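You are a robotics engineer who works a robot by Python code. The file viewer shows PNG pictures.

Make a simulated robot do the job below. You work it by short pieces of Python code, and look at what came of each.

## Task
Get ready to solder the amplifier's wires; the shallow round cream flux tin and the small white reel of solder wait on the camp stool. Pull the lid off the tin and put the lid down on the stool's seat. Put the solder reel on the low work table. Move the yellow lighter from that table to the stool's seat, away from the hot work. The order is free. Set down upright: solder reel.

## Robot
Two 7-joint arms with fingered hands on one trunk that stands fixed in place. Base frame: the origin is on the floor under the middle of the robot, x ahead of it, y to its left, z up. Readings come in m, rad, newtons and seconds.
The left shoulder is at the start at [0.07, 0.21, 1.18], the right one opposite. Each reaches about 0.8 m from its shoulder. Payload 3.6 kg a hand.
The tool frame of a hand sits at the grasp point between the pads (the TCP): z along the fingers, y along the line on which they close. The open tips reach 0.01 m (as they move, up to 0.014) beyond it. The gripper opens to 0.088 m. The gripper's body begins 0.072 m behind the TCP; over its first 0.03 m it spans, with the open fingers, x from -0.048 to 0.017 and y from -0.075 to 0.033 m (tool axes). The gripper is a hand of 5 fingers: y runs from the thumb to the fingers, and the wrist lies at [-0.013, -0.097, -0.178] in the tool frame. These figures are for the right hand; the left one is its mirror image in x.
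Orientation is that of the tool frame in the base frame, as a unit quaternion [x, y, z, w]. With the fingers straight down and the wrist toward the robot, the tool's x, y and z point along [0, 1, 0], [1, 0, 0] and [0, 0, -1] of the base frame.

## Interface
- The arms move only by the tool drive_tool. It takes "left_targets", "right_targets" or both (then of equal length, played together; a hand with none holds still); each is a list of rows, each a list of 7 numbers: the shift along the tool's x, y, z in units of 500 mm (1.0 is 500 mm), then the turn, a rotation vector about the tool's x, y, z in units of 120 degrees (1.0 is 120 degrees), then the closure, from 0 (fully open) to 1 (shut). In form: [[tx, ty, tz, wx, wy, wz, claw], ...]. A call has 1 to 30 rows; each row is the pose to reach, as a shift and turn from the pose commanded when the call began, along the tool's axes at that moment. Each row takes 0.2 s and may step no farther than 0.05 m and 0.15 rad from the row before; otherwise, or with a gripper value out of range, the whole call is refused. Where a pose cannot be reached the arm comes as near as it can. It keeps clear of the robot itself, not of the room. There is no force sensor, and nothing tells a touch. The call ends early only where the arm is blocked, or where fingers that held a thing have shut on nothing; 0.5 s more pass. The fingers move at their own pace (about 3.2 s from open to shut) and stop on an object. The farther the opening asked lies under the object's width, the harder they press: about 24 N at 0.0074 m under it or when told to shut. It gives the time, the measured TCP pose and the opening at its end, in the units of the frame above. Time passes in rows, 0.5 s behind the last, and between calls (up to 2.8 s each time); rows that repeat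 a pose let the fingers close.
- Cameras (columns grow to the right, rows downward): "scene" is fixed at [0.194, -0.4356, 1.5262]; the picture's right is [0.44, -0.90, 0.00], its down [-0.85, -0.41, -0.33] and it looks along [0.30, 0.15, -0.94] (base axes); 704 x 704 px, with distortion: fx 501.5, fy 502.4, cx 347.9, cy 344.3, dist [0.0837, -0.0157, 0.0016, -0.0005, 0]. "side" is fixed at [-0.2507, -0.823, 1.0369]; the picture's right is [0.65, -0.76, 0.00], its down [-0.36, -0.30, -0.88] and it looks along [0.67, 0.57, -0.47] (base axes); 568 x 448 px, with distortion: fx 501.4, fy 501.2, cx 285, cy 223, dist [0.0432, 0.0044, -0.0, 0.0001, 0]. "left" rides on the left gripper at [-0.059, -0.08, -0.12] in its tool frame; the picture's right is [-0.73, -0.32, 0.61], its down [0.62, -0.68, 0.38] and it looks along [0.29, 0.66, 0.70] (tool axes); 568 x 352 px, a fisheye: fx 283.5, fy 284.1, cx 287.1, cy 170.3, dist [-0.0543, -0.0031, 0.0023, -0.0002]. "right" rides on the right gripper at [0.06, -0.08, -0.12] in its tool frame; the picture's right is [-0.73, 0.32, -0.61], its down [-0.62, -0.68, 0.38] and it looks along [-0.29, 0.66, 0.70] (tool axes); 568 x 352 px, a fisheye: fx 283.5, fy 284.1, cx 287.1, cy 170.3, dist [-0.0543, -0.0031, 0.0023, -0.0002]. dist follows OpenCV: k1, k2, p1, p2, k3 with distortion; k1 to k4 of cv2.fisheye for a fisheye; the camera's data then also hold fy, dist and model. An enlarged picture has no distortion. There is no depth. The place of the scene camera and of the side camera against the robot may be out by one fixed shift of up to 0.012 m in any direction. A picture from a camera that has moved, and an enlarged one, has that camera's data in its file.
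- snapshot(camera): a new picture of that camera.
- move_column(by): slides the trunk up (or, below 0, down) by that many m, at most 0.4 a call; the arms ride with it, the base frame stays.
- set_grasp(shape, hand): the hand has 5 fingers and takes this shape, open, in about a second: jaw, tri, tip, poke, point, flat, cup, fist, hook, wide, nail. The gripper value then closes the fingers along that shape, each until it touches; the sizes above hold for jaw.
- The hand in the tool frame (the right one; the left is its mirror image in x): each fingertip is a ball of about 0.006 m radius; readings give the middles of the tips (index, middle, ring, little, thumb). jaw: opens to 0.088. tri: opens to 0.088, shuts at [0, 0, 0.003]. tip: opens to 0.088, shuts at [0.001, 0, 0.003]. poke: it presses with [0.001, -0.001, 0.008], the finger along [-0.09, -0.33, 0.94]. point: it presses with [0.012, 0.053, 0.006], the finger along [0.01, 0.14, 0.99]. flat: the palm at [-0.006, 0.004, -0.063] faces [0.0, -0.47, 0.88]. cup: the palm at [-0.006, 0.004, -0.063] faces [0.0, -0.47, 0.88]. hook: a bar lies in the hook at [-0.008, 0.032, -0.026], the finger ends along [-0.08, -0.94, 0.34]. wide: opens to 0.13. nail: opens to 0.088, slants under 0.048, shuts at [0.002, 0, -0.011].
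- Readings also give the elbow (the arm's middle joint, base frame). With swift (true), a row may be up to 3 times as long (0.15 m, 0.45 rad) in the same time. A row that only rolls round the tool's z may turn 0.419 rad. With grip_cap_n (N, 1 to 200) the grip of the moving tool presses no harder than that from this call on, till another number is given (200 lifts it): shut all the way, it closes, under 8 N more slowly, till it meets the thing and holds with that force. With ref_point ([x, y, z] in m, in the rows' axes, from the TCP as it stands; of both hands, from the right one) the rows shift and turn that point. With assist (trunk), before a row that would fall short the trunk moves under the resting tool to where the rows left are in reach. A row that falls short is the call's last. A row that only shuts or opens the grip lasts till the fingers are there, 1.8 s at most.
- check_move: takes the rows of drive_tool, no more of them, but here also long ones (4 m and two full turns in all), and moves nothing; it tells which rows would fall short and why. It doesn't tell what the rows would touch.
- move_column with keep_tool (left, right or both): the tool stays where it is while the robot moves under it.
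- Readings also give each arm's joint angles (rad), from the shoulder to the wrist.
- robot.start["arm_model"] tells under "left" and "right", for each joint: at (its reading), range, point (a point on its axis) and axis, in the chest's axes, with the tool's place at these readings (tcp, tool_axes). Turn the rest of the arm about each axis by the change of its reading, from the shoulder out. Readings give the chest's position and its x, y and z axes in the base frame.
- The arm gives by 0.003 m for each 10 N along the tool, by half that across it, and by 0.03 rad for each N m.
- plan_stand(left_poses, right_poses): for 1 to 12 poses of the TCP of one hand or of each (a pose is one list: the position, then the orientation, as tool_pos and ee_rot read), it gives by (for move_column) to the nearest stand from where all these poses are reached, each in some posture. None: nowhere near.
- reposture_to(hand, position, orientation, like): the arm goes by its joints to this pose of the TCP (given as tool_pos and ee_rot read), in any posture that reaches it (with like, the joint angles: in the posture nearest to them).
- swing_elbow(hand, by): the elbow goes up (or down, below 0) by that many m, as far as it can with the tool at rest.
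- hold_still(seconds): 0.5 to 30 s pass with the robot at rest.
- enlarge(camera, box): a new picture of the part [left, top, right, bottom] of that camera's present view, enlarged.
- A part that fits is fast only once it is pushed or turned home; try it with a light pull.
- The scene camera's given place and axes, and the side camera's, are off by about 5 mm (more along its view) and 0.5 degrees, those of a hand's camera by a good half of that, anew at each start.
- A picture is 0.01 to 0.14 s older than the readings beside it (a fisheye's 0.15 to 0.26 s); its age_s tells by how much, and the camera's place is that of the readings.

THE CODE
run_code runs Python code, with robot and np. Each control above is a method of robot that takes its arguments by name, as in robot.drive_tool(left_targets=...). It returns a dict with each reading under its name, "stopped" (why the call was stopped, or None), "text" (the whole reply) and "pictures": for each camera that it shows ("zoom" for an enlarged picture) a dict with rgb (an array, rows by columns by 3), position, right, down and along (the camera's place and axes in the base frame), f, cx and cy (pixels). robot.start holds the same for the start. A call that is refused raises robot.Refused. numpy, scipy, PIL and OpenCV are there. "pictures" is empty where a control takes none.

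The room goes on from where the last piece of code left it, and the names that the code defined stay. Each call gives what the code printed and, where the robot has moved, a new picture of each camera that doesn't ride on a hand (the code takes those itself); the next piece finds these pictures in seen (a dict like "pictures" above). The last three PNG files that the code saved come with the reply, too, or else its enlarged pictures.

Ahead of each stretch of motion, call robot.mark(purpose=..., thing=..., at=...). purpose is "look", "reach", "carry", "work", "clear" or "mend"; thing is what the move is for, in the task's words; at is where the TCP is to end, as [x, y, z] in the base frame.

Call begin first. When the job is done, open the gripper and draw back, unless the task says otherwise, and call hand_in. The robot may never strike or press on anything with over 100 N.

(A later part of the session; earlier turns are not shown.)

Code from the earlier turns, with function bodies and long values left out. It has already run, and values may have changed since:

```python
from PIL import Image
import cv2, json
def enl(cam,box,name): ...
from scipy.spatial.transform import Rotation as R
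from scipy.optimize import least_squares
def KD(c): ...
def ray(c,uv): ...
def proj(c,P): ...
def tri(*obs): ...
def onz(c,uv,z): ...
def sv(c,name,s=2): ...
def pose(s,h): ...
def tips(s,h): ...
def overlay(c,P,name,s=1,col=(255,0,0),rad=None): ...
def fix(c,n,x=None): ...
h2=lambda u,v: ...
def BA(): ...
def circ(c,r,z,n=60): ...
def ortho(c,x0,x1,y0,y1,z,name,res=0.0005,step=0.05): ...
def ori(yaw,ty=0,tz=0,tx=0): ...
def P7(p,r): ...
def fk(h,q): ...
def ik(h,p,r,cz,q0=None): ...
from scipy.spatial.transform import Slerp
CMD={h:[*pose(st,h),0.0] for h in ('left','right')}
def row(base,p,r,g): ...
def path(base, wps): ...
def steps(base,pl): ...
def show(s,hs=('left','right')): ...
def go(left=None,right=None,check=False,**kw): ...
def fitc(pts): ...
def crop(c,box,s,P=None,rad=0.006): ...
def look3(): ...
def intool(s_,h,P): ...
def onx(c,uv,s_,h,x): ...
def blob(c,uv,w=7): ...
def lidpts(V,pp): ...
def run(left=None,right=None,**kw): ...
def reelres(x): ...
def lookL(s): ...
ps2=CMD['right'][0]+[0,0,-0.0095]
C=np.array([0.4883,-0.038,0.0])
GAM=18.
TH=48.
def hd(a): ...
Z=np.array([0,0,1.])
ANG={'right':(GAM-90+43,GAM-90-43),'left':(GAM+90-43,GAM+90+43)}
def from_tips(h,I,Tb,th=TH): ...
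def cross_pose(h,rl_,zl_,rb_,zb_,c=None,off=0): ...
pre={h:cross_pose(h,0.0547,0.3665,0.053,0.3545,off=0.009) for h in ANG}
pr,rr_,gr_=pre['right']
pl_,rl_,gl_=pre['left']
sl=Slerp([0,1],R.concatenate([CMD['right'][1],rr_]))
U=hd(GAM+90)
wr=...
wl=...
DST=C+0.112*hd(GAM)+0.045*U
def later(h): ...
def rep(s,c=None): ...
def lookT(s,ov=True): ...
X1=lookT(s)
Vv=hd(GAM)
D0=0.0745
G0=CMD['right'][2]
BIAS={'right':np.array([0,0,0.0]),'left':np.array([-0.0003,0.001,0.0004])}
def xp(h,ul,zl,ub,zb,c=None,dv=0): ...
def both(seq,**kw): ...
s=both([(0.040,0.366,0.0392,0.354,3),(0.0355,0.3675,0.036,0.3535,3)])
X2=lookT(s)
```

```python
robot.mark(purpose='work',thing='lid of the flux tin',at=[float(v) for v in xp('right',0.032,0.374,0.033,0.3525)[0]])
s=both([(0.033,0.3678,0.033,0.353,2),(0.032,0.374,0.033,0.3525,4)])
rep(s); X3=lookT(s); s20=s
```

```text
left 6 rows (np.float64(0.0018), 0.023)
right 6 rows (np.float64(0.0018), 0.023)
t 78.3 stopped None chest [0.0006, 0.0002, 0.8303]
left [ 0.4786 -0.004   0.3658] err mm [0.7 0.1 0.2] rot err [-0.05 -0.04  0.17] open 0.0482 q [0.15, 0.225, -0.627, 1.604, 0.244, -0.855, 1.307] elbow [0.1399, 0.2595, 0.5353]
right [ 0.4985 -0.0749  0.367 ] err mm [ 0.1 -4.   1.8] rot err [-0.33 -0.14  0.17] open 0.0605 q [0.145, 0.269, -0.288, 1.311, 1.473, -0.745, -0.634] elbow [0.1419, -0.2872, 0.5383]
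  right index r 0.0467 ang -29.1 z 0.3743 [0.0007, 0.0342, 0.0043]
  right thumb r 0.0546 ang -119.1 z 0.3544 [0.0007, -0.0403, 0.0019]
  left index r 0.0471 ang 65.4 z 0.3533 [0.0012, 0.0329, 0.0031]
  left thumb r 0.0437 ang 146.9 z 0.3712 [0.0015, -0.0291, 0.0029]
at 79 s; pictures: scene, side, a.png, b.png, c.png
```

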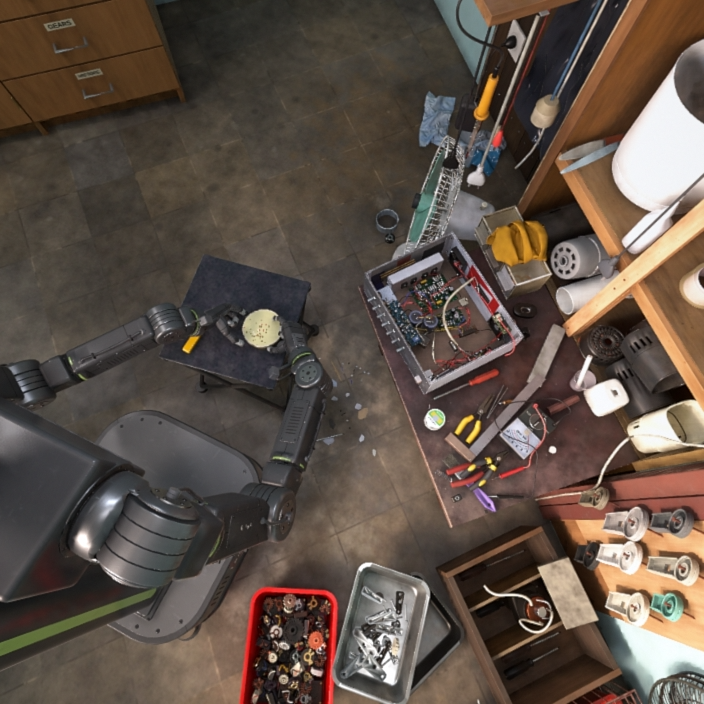

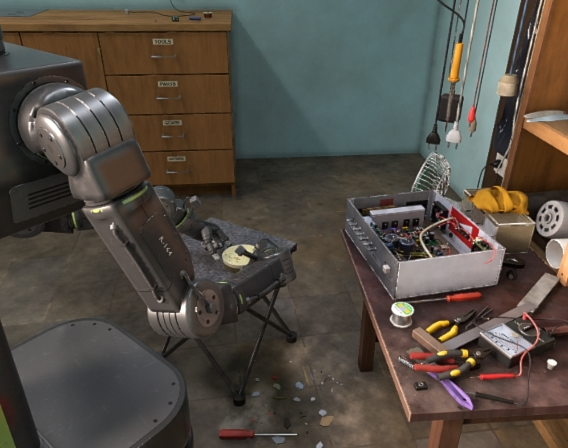

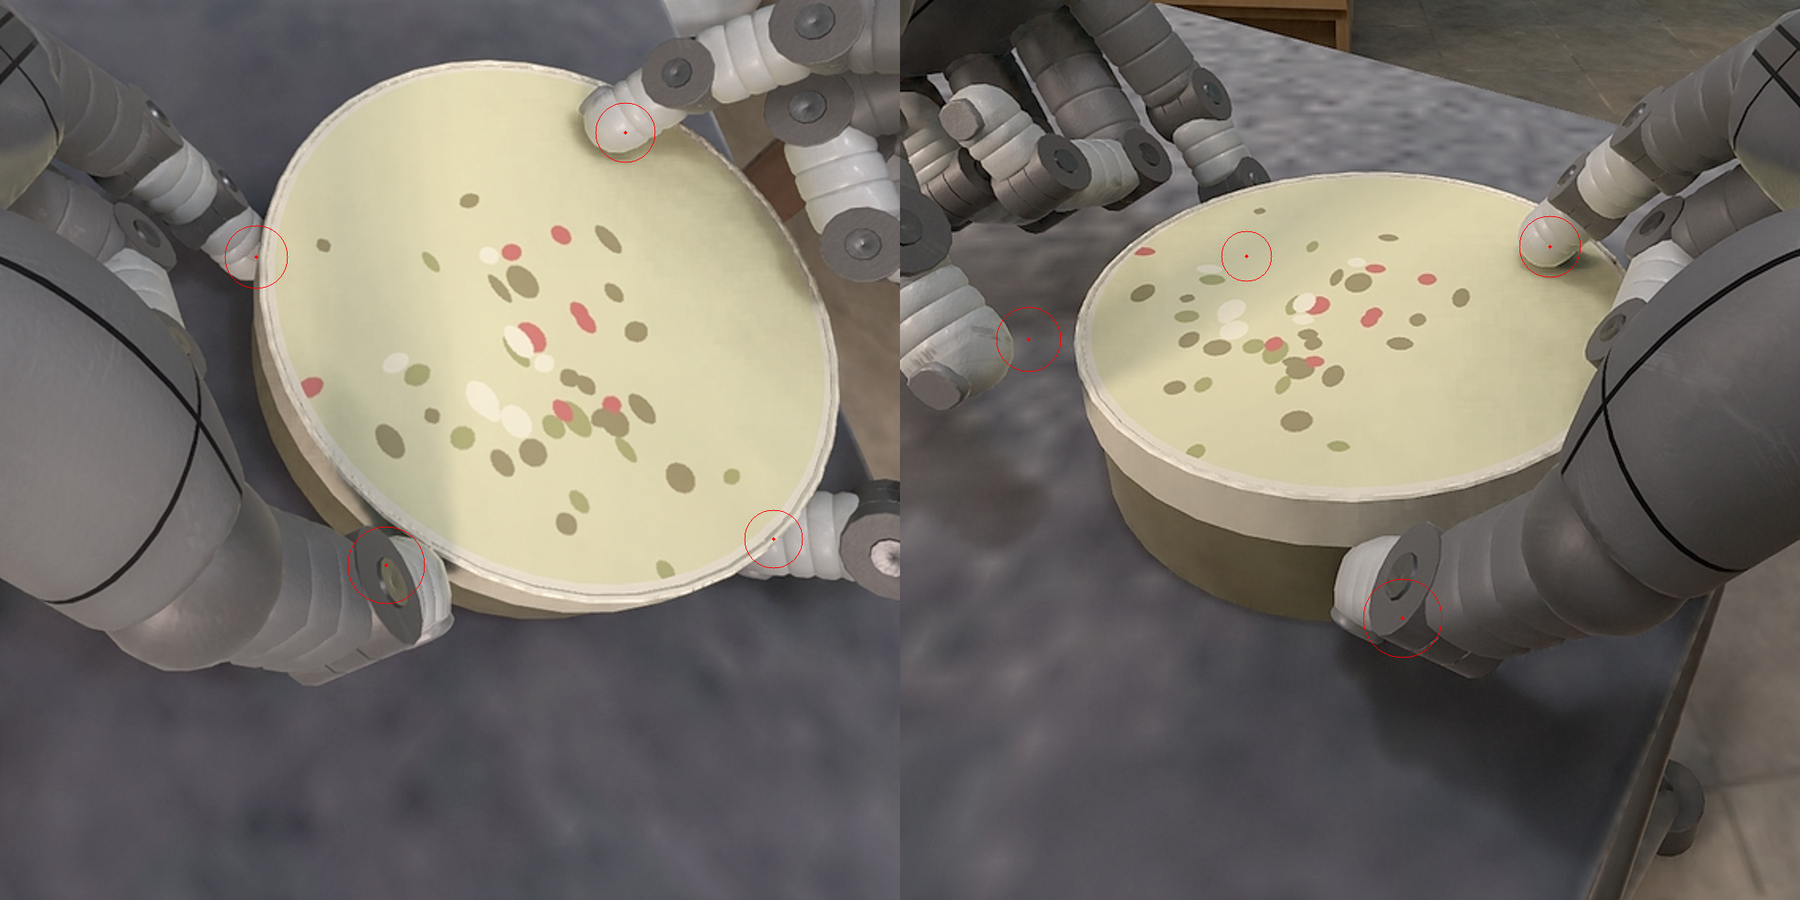

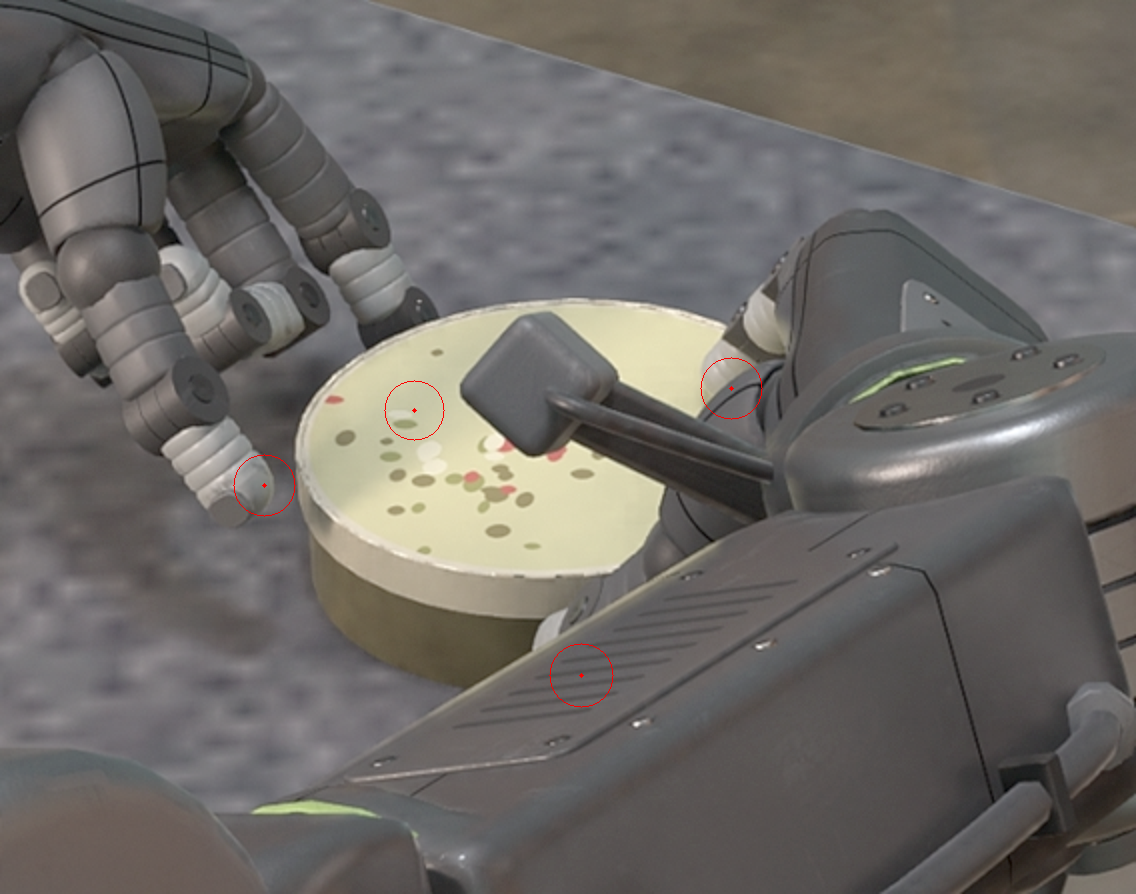

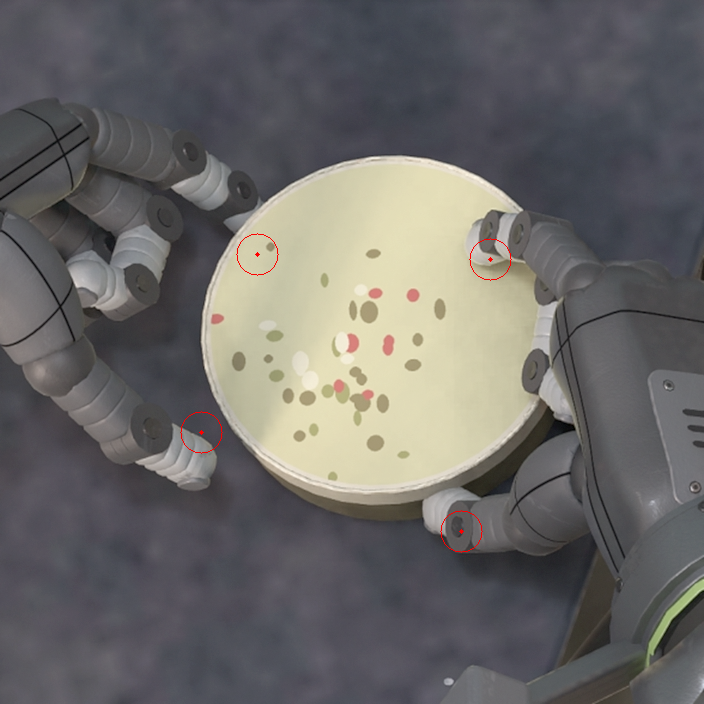

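```python
def lidfit(c,z=0.370,show=None):
    c_=fix(c,'scene'); im=c['rgb'].astype(int)
    m=((im[...,0]-im[...,2]>22)&(im[...,1]>105)&(im[...,1]-im[...,2]>22)&(abs(im[...,0]-im[...,1])<25)).astype(np.uint8)
    m=cv2.morphologyEx(m,cv2.MORPH_OPEN,np.ones((5,5),np.uint8))
    cn=max(cv2.findContours(m,cv2.RETR_EXTERNAL,cv2.CHAIN_APPROX_NONE)[0],key=cv2.contourArea)[::6,0]
    pts=np.array([onz(c_,uv,z) for uv in cn])
    f=least_squares(lambda x:np.hypot(pts[:,0]-x[0],pts[:,1]-x[1])-x[2],[*pts[:,:2].mean(0),0.047],loss='cauchy',f_scale=0.0003)
    return f.x
for X in (X1,X2,X3): print(lidfit(X[3]))
X3b=lookT(s,False); print(lidfit(X3b[3]))
zz=enl('right',[215,235,300,275],'b.png'); Image.fromarray(crop(zz,(0,0,568,568),2)).save('b.png')
```

```text
[ 0.4885 -0.0384  0.047 ]
[ 0.488  -0.0374  0.047 ]
[ 0.5012 -0.0422  0.047 ]
[ 0.5012 -0.0421  0.047 ]
at 79 s; pictures: a.png, c.png, b.png
```

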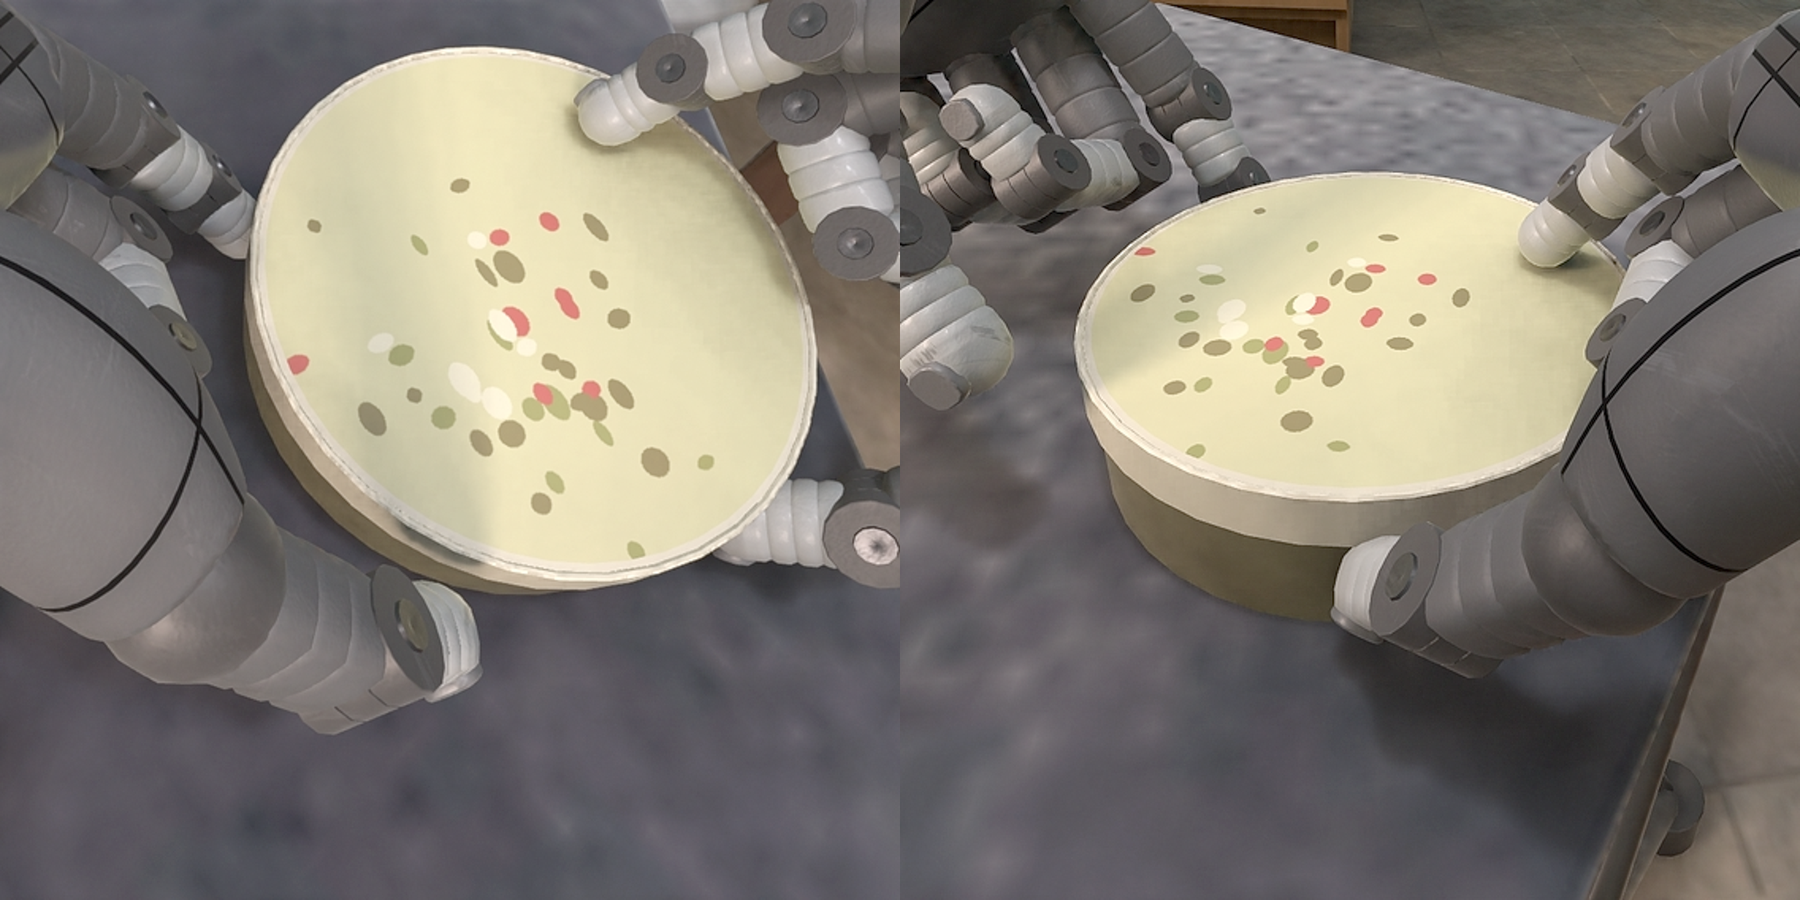

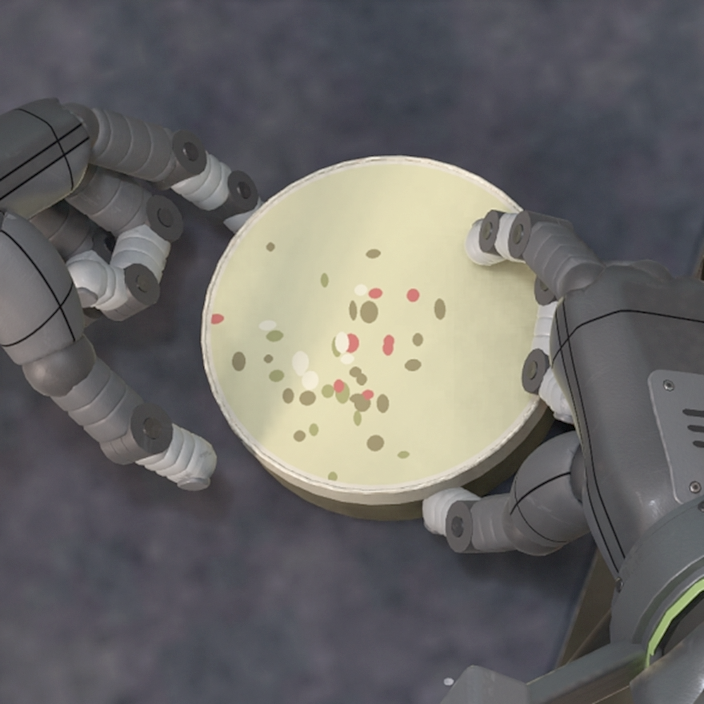

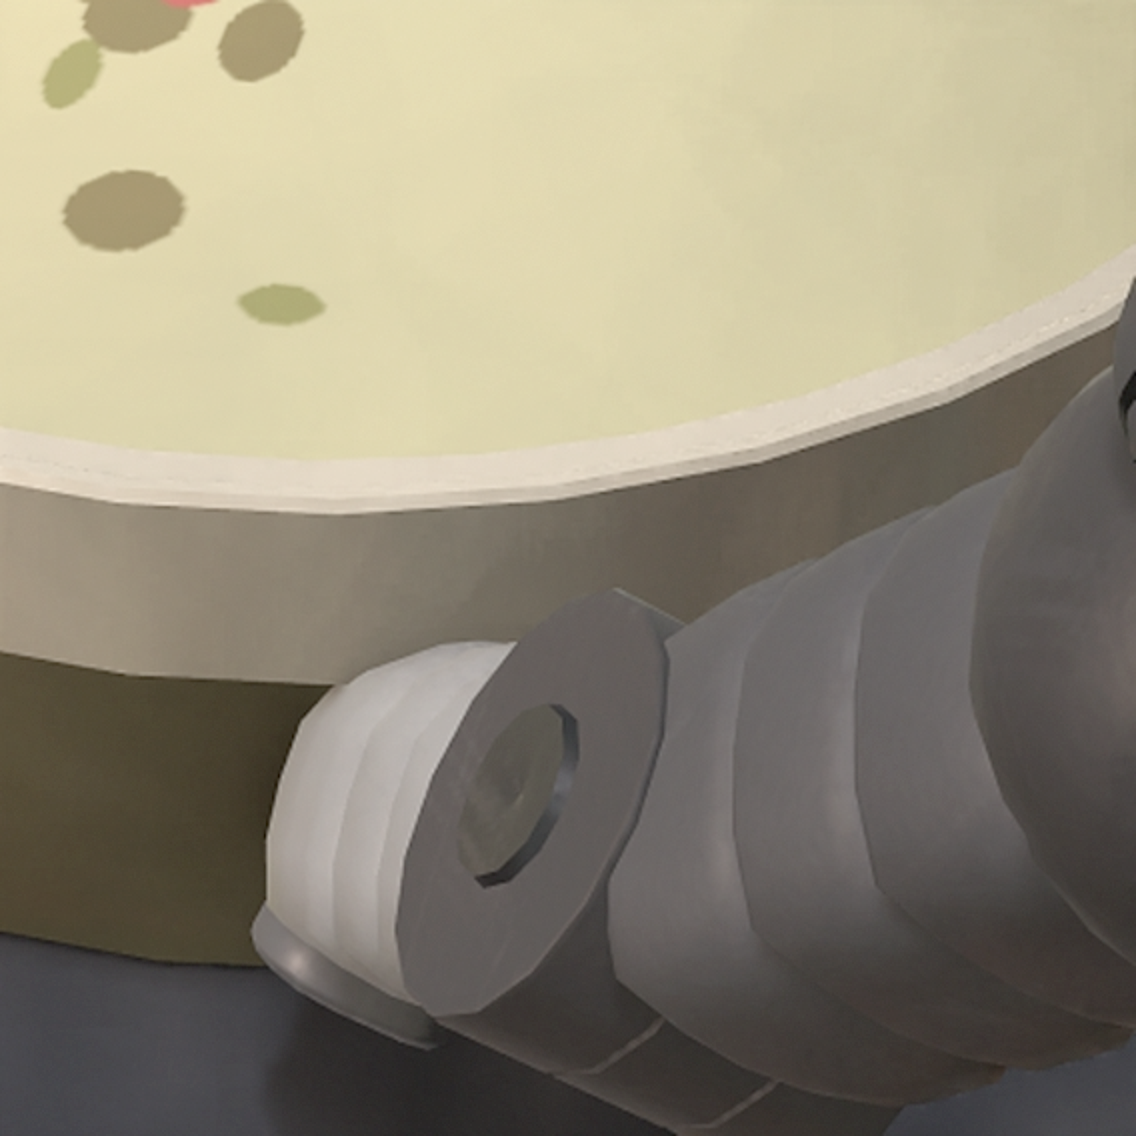

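```python
C0=C.copy(); C1=np.array([0.4985,-0.0415,0]); C=np.array([0.493,-0.040,0])
robot.mark(purpose='mend',thing='lid of the flux tin',at=[float(v) for v in xp('right',0.034,0.3565,0.034,0.3515)[0]])
s=both([(0.046,0.3765,0.044,0.354,3,dict(c=C0+[0.002,-0.002,0])),(0.053,0.374,0.050,0.354,2,dict(c=C1)),(0.050,0.357,0.049,0.352,3,dict(c=C1)),(0.0385,0.356,0.0385,0.3515,3,dict(c=(C+C1)/2)),(0.034,0.356,0.034,0.3515,3)])
rep(s); X4=lookT(s); s21=s; print(lidfit(X4[3]))
```

```text
left 14 rows (np.float64(0.0043), 0.069)
right 14 rows (np.float64(0.0076), 0.069)
t 82.2 stopped None chest [0.0007, 0.0001, 0.8303]
left [ 0.4811 -0.0051  0.3576] err mm [-0.6 -0.3  1.4] rot err [ 0.05 -0.02 -0.04] open 0.0622 q [0.061, 0.175, -0.599, 1.58, -0.012, -0.654, 1.274] elbow [0.1134, 0.245, 0.5263]
right [ 0.5035 -0.0744  0.3577] err mm [-0.5 -0.2  1.9] rot err [ 0.04 -0.04 -0.07] open 0.062 q [0.241, 0.304, -0.38, 1.278, 1.269, -0.81, -0.262] elbow [0.1674, -0.2917, 0.5488]
  right index r 0.0509 ang -24.2 z 0.3583 [0.0002, 0.0383, 0.0025]
  right thumb r 0.0520 ang -120.8 z 0.3545 [0.0007, -0.0386, 0.0018]
  left index r 0.0520 ang 60.7 z 0.3532 [0.0002, 0.039, 0.0026]
  left thumb r 0.0534 ang 156.7 z 0.3574 [0.0005, -0.0395, 0.003]
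[ 0.4925 -0.0394  0.047 ]
at 82 s; pictures: scene, side, a.png, b.png, c.png
```

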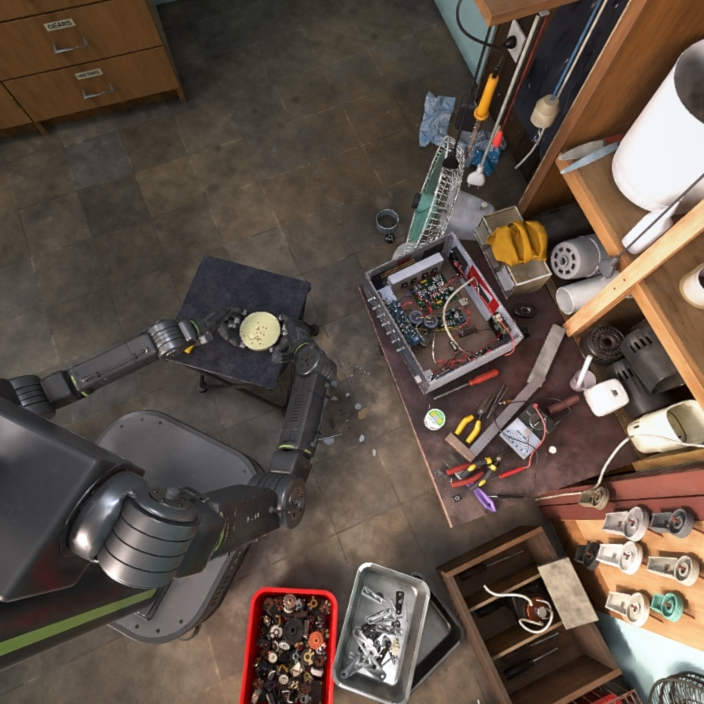

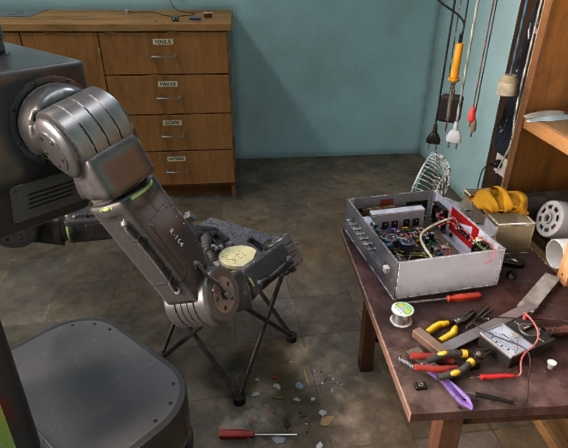

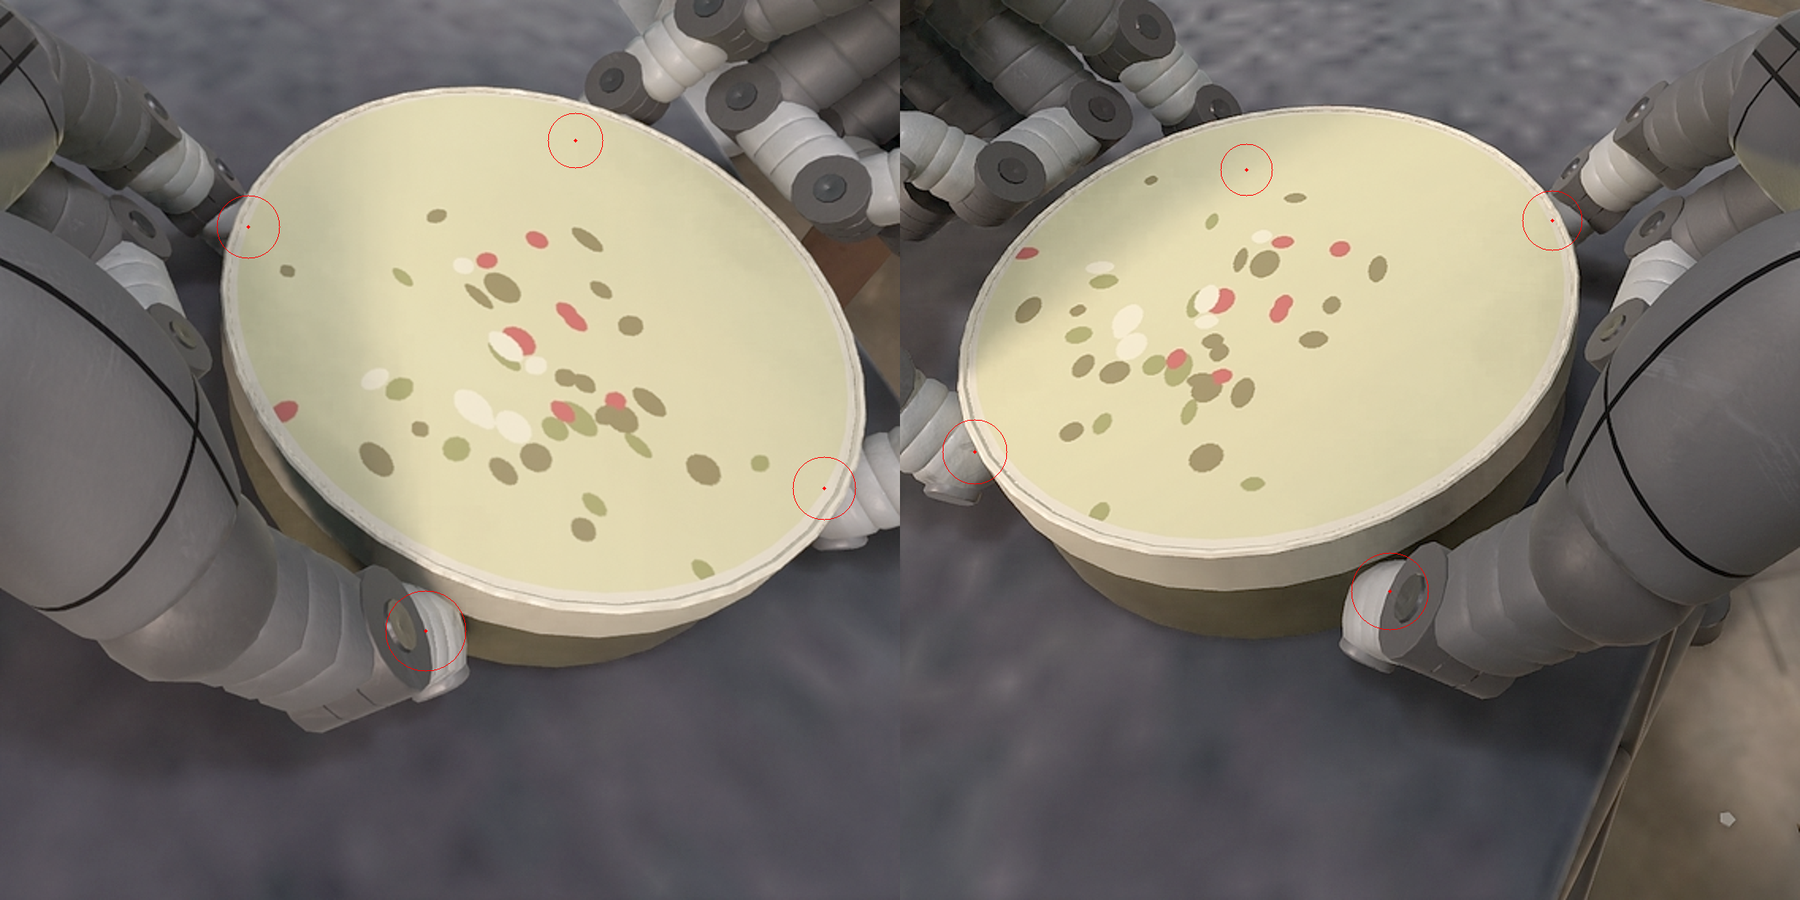

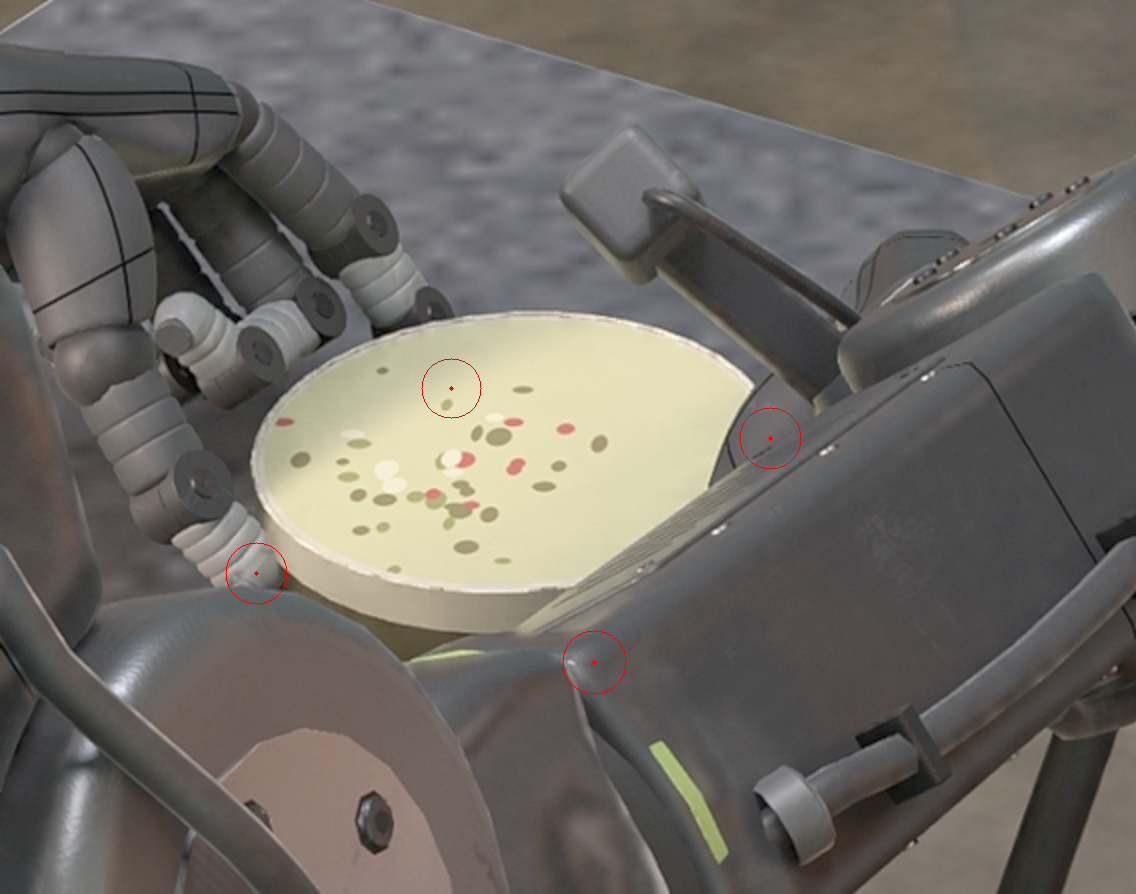

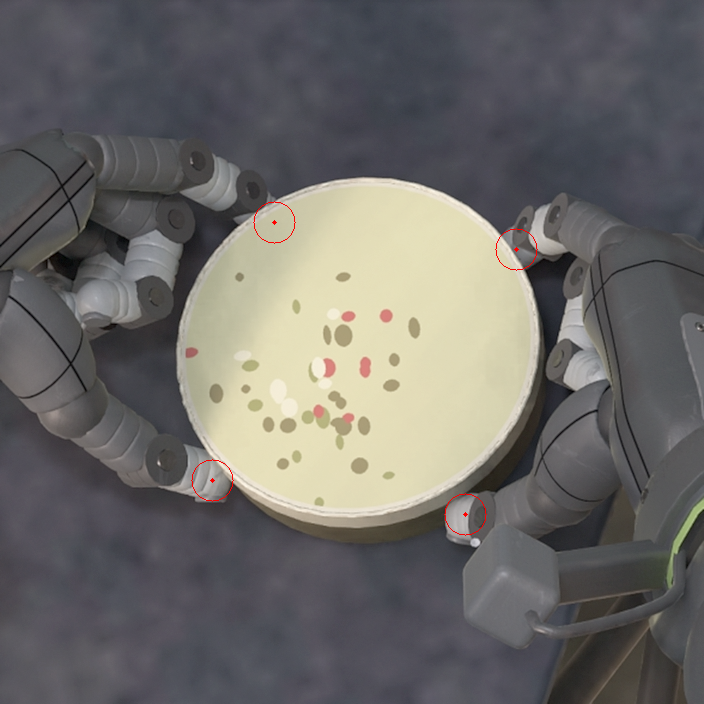

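```python
robot.mark(purpose='work',thing='lid of the flux tin',at=[float(v) for v in xp('right',0.032,0.363,0.0315,0.350)[0]])
s=both([(0.032,0.356,0.0315,0.3505,2),(0.032,0.363,0.0315,0.350,5)])
rep(s); X5=lookT(s); s22=s; print(lidfit(X5[3]))
```

```text
left 7 rows (np.float64(0.0015), 0.02)
right 7 rows (np.float64(0.0015), 0.02)
t 84.2 stopped None chest [0.0019, -0.0014, 0.8291]
left [ 0.4824 -0.0056  0.3582] err mm [-0.3  1.3 -0.7] rot err [ 0.35 -0.28  0.01] open 0.0649 q [0.117, 0.204, -0.623, 1.58, 0.129, -0.747, 1.274] elbow [0.1264, 0.2582, 0.5333]
right [ 0.5042 -0.0736  0.3583] err mm [ 1.2 -1.5 -0.2] rot err [-0.44  0.67  0.33] open 0.0645 q [0.199, 0.29, -0.344, 1.288, 1.351, -0.759, -0.415] elbow [0.1585, -0.292, 0.5444]
  right index r 0.0500 ang -25.0 z 0.3619 [-0.0006, 0.0364, 0.0026]
  right thumb r 0.0514 ang -119.1 z 0.3491 [-0.0017, -0.0389, 0.0025]
  left index r 0.0507 ang 58.8 z 0.3492 [-0.0003, 0.0388, 0.0036]
  left thumb r 0.0520 ang 156.3 z 0.3623 [0.0005, -0.0395, 0.003]
[ 0.4918 -0.0389  0.0469]
at 84 s; pictures: scene, side, a.png, b.png, c.png
```

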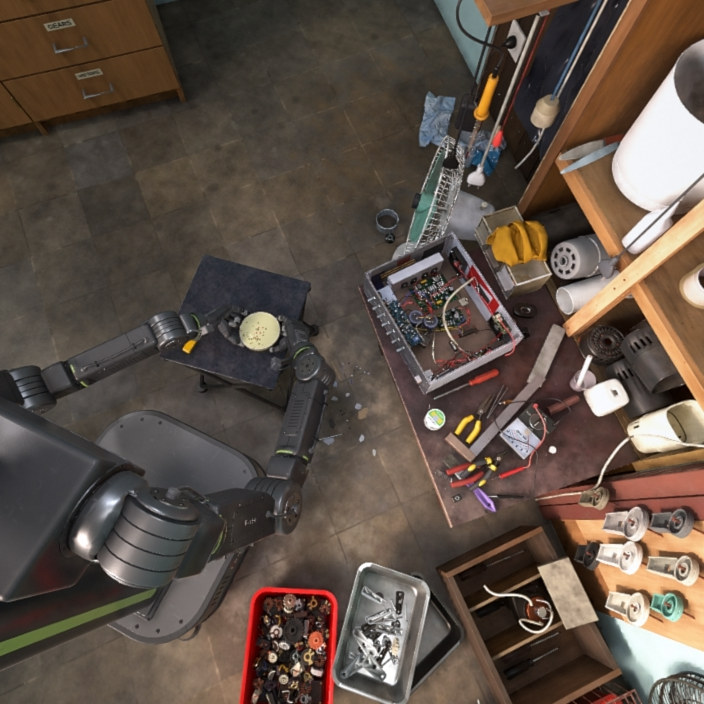

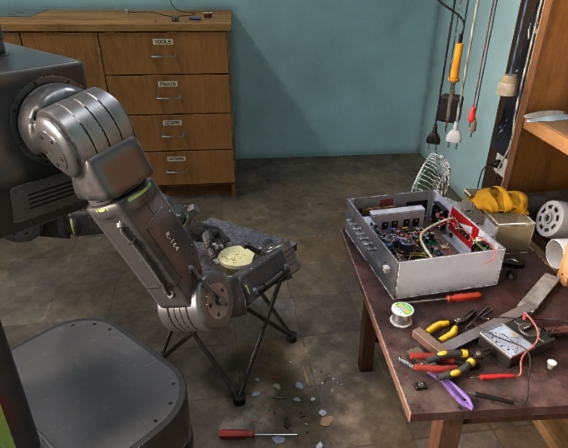

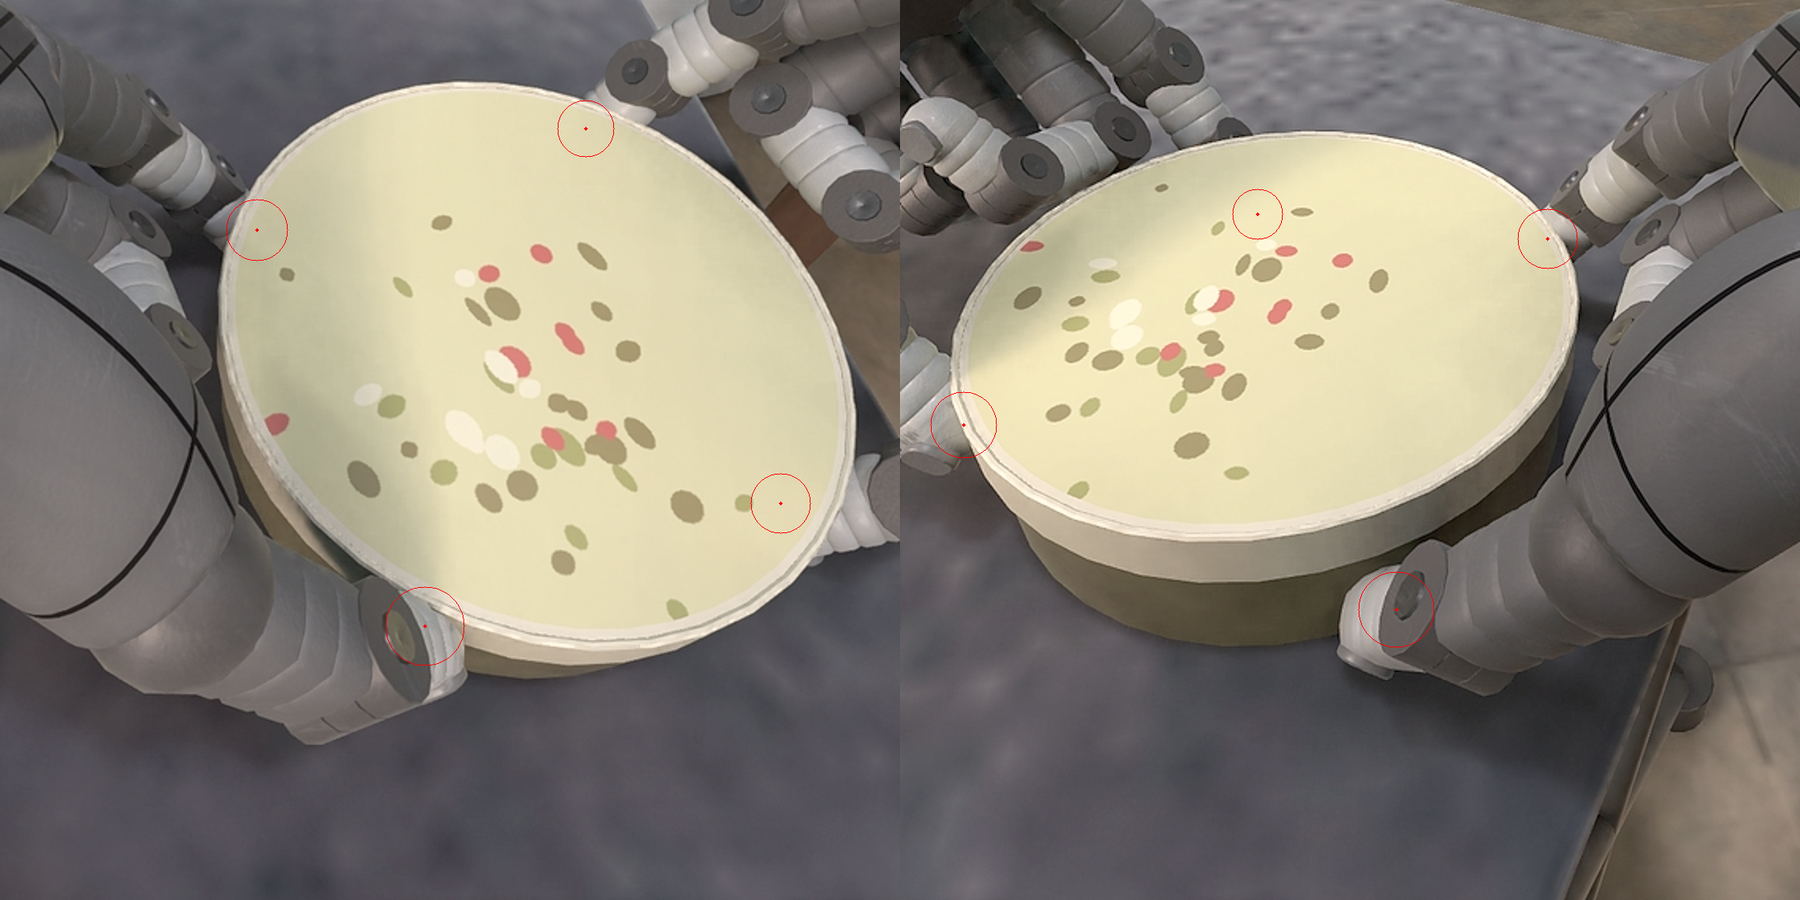

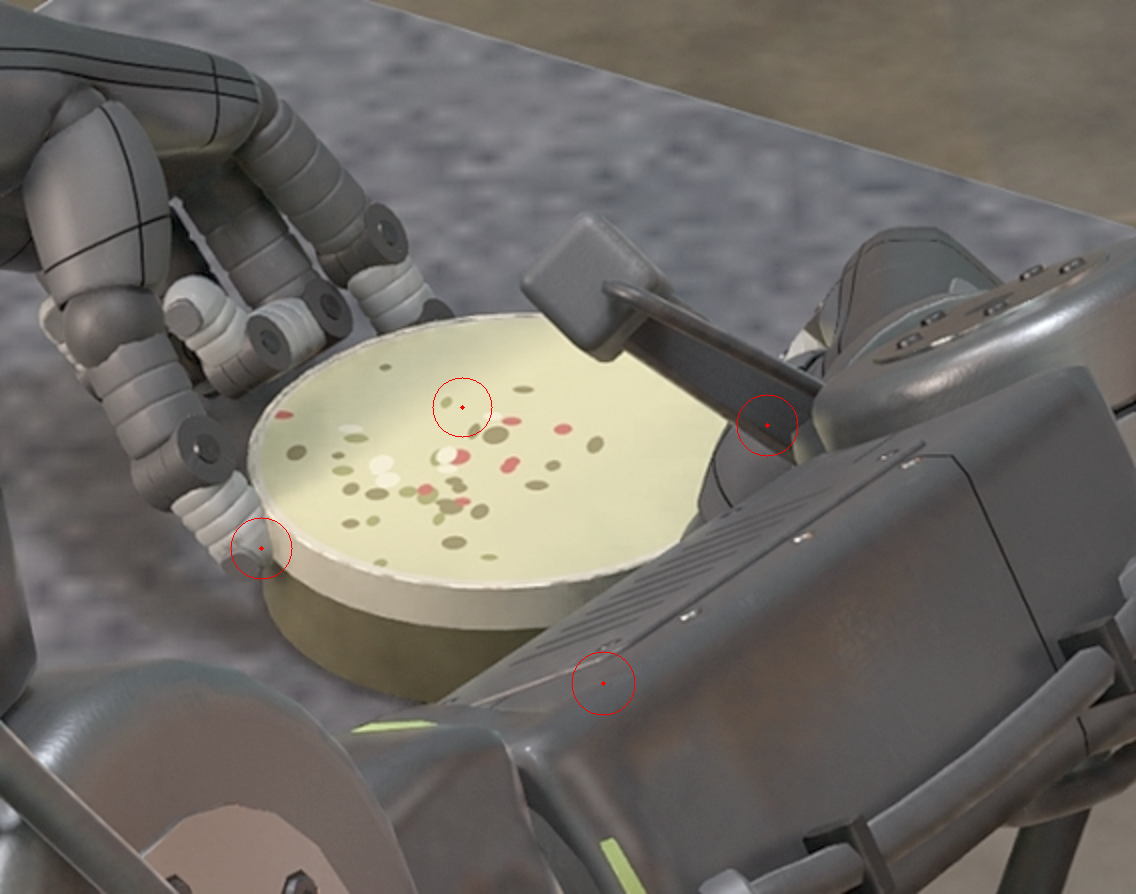

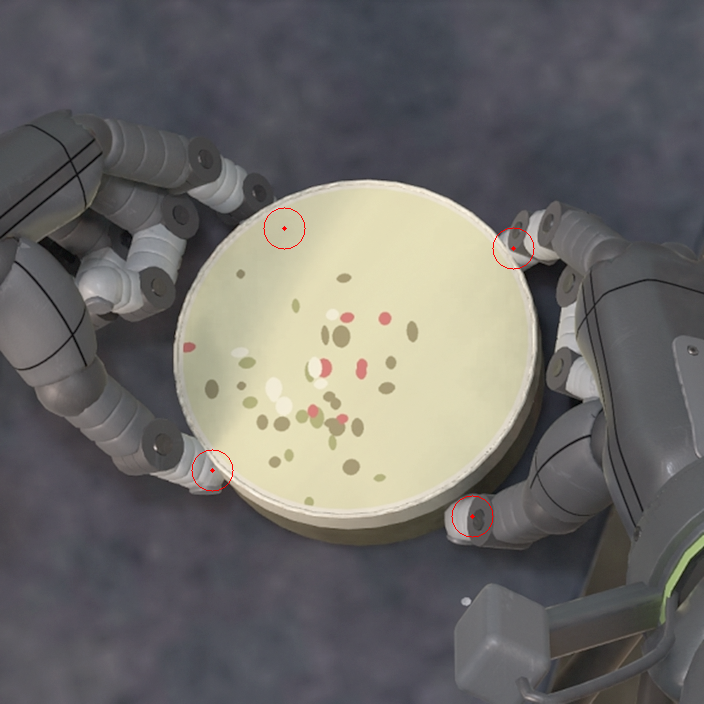

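```python
s=both([(0.032,0.367,0.0315,0.350,3)])
rep(s); X6=lookT(s); s23=s; print(lidfit(X6[3]))
```

```text
left 3 rows (np.float64(0.0007), 0.018)
right 3 rows (np.float64(0.0007), 0.018)
t 85.4 stopped None chest [0.0019, -0.0013, 0.8291]
left [ 0.4824 -0.005   0.3606] err mm [-0.4  1.9 -0.3] rot err [ 0.35 -0.51  0.07] open 0.0612 q [0.138, 0.211, -0.623, 1.578, 0.197, -0.789, 1.267] elbow [0.1367, 0.2611, 0.5355]
right [ 0.5042 -0.0755  0.3616] err mm [ 1.3 -3.4  1.1] rot err [-0.41  0.63 -0.49] open 0.0624 q [0.176, 0.281, -0.323, 1.295, 1.396, -0.735, -0.494] elbow [0.1491, -0.2882, 0.5438]
  right index r 0.0517 ang -29.2 z 0.3665 [-0.002, 0.0357, 0.002]
  right thumb r 0.0523 ang -118.1 z 0.3503 [-0.0017, -0.0389, 0.0025]
  left index r 0.0505 ang 60.3 z 0.3498 [-0.0001, 0.0381, 0.0035]
  left thumb r 0.0525 ang 152.9 z 0.3662 [0.0022, -0.0381, 0.0018]
[ 0.4932 -0.0378  0.047 ]
at 85 s; pictures: scene, side, a.png, b.png, c.png
```

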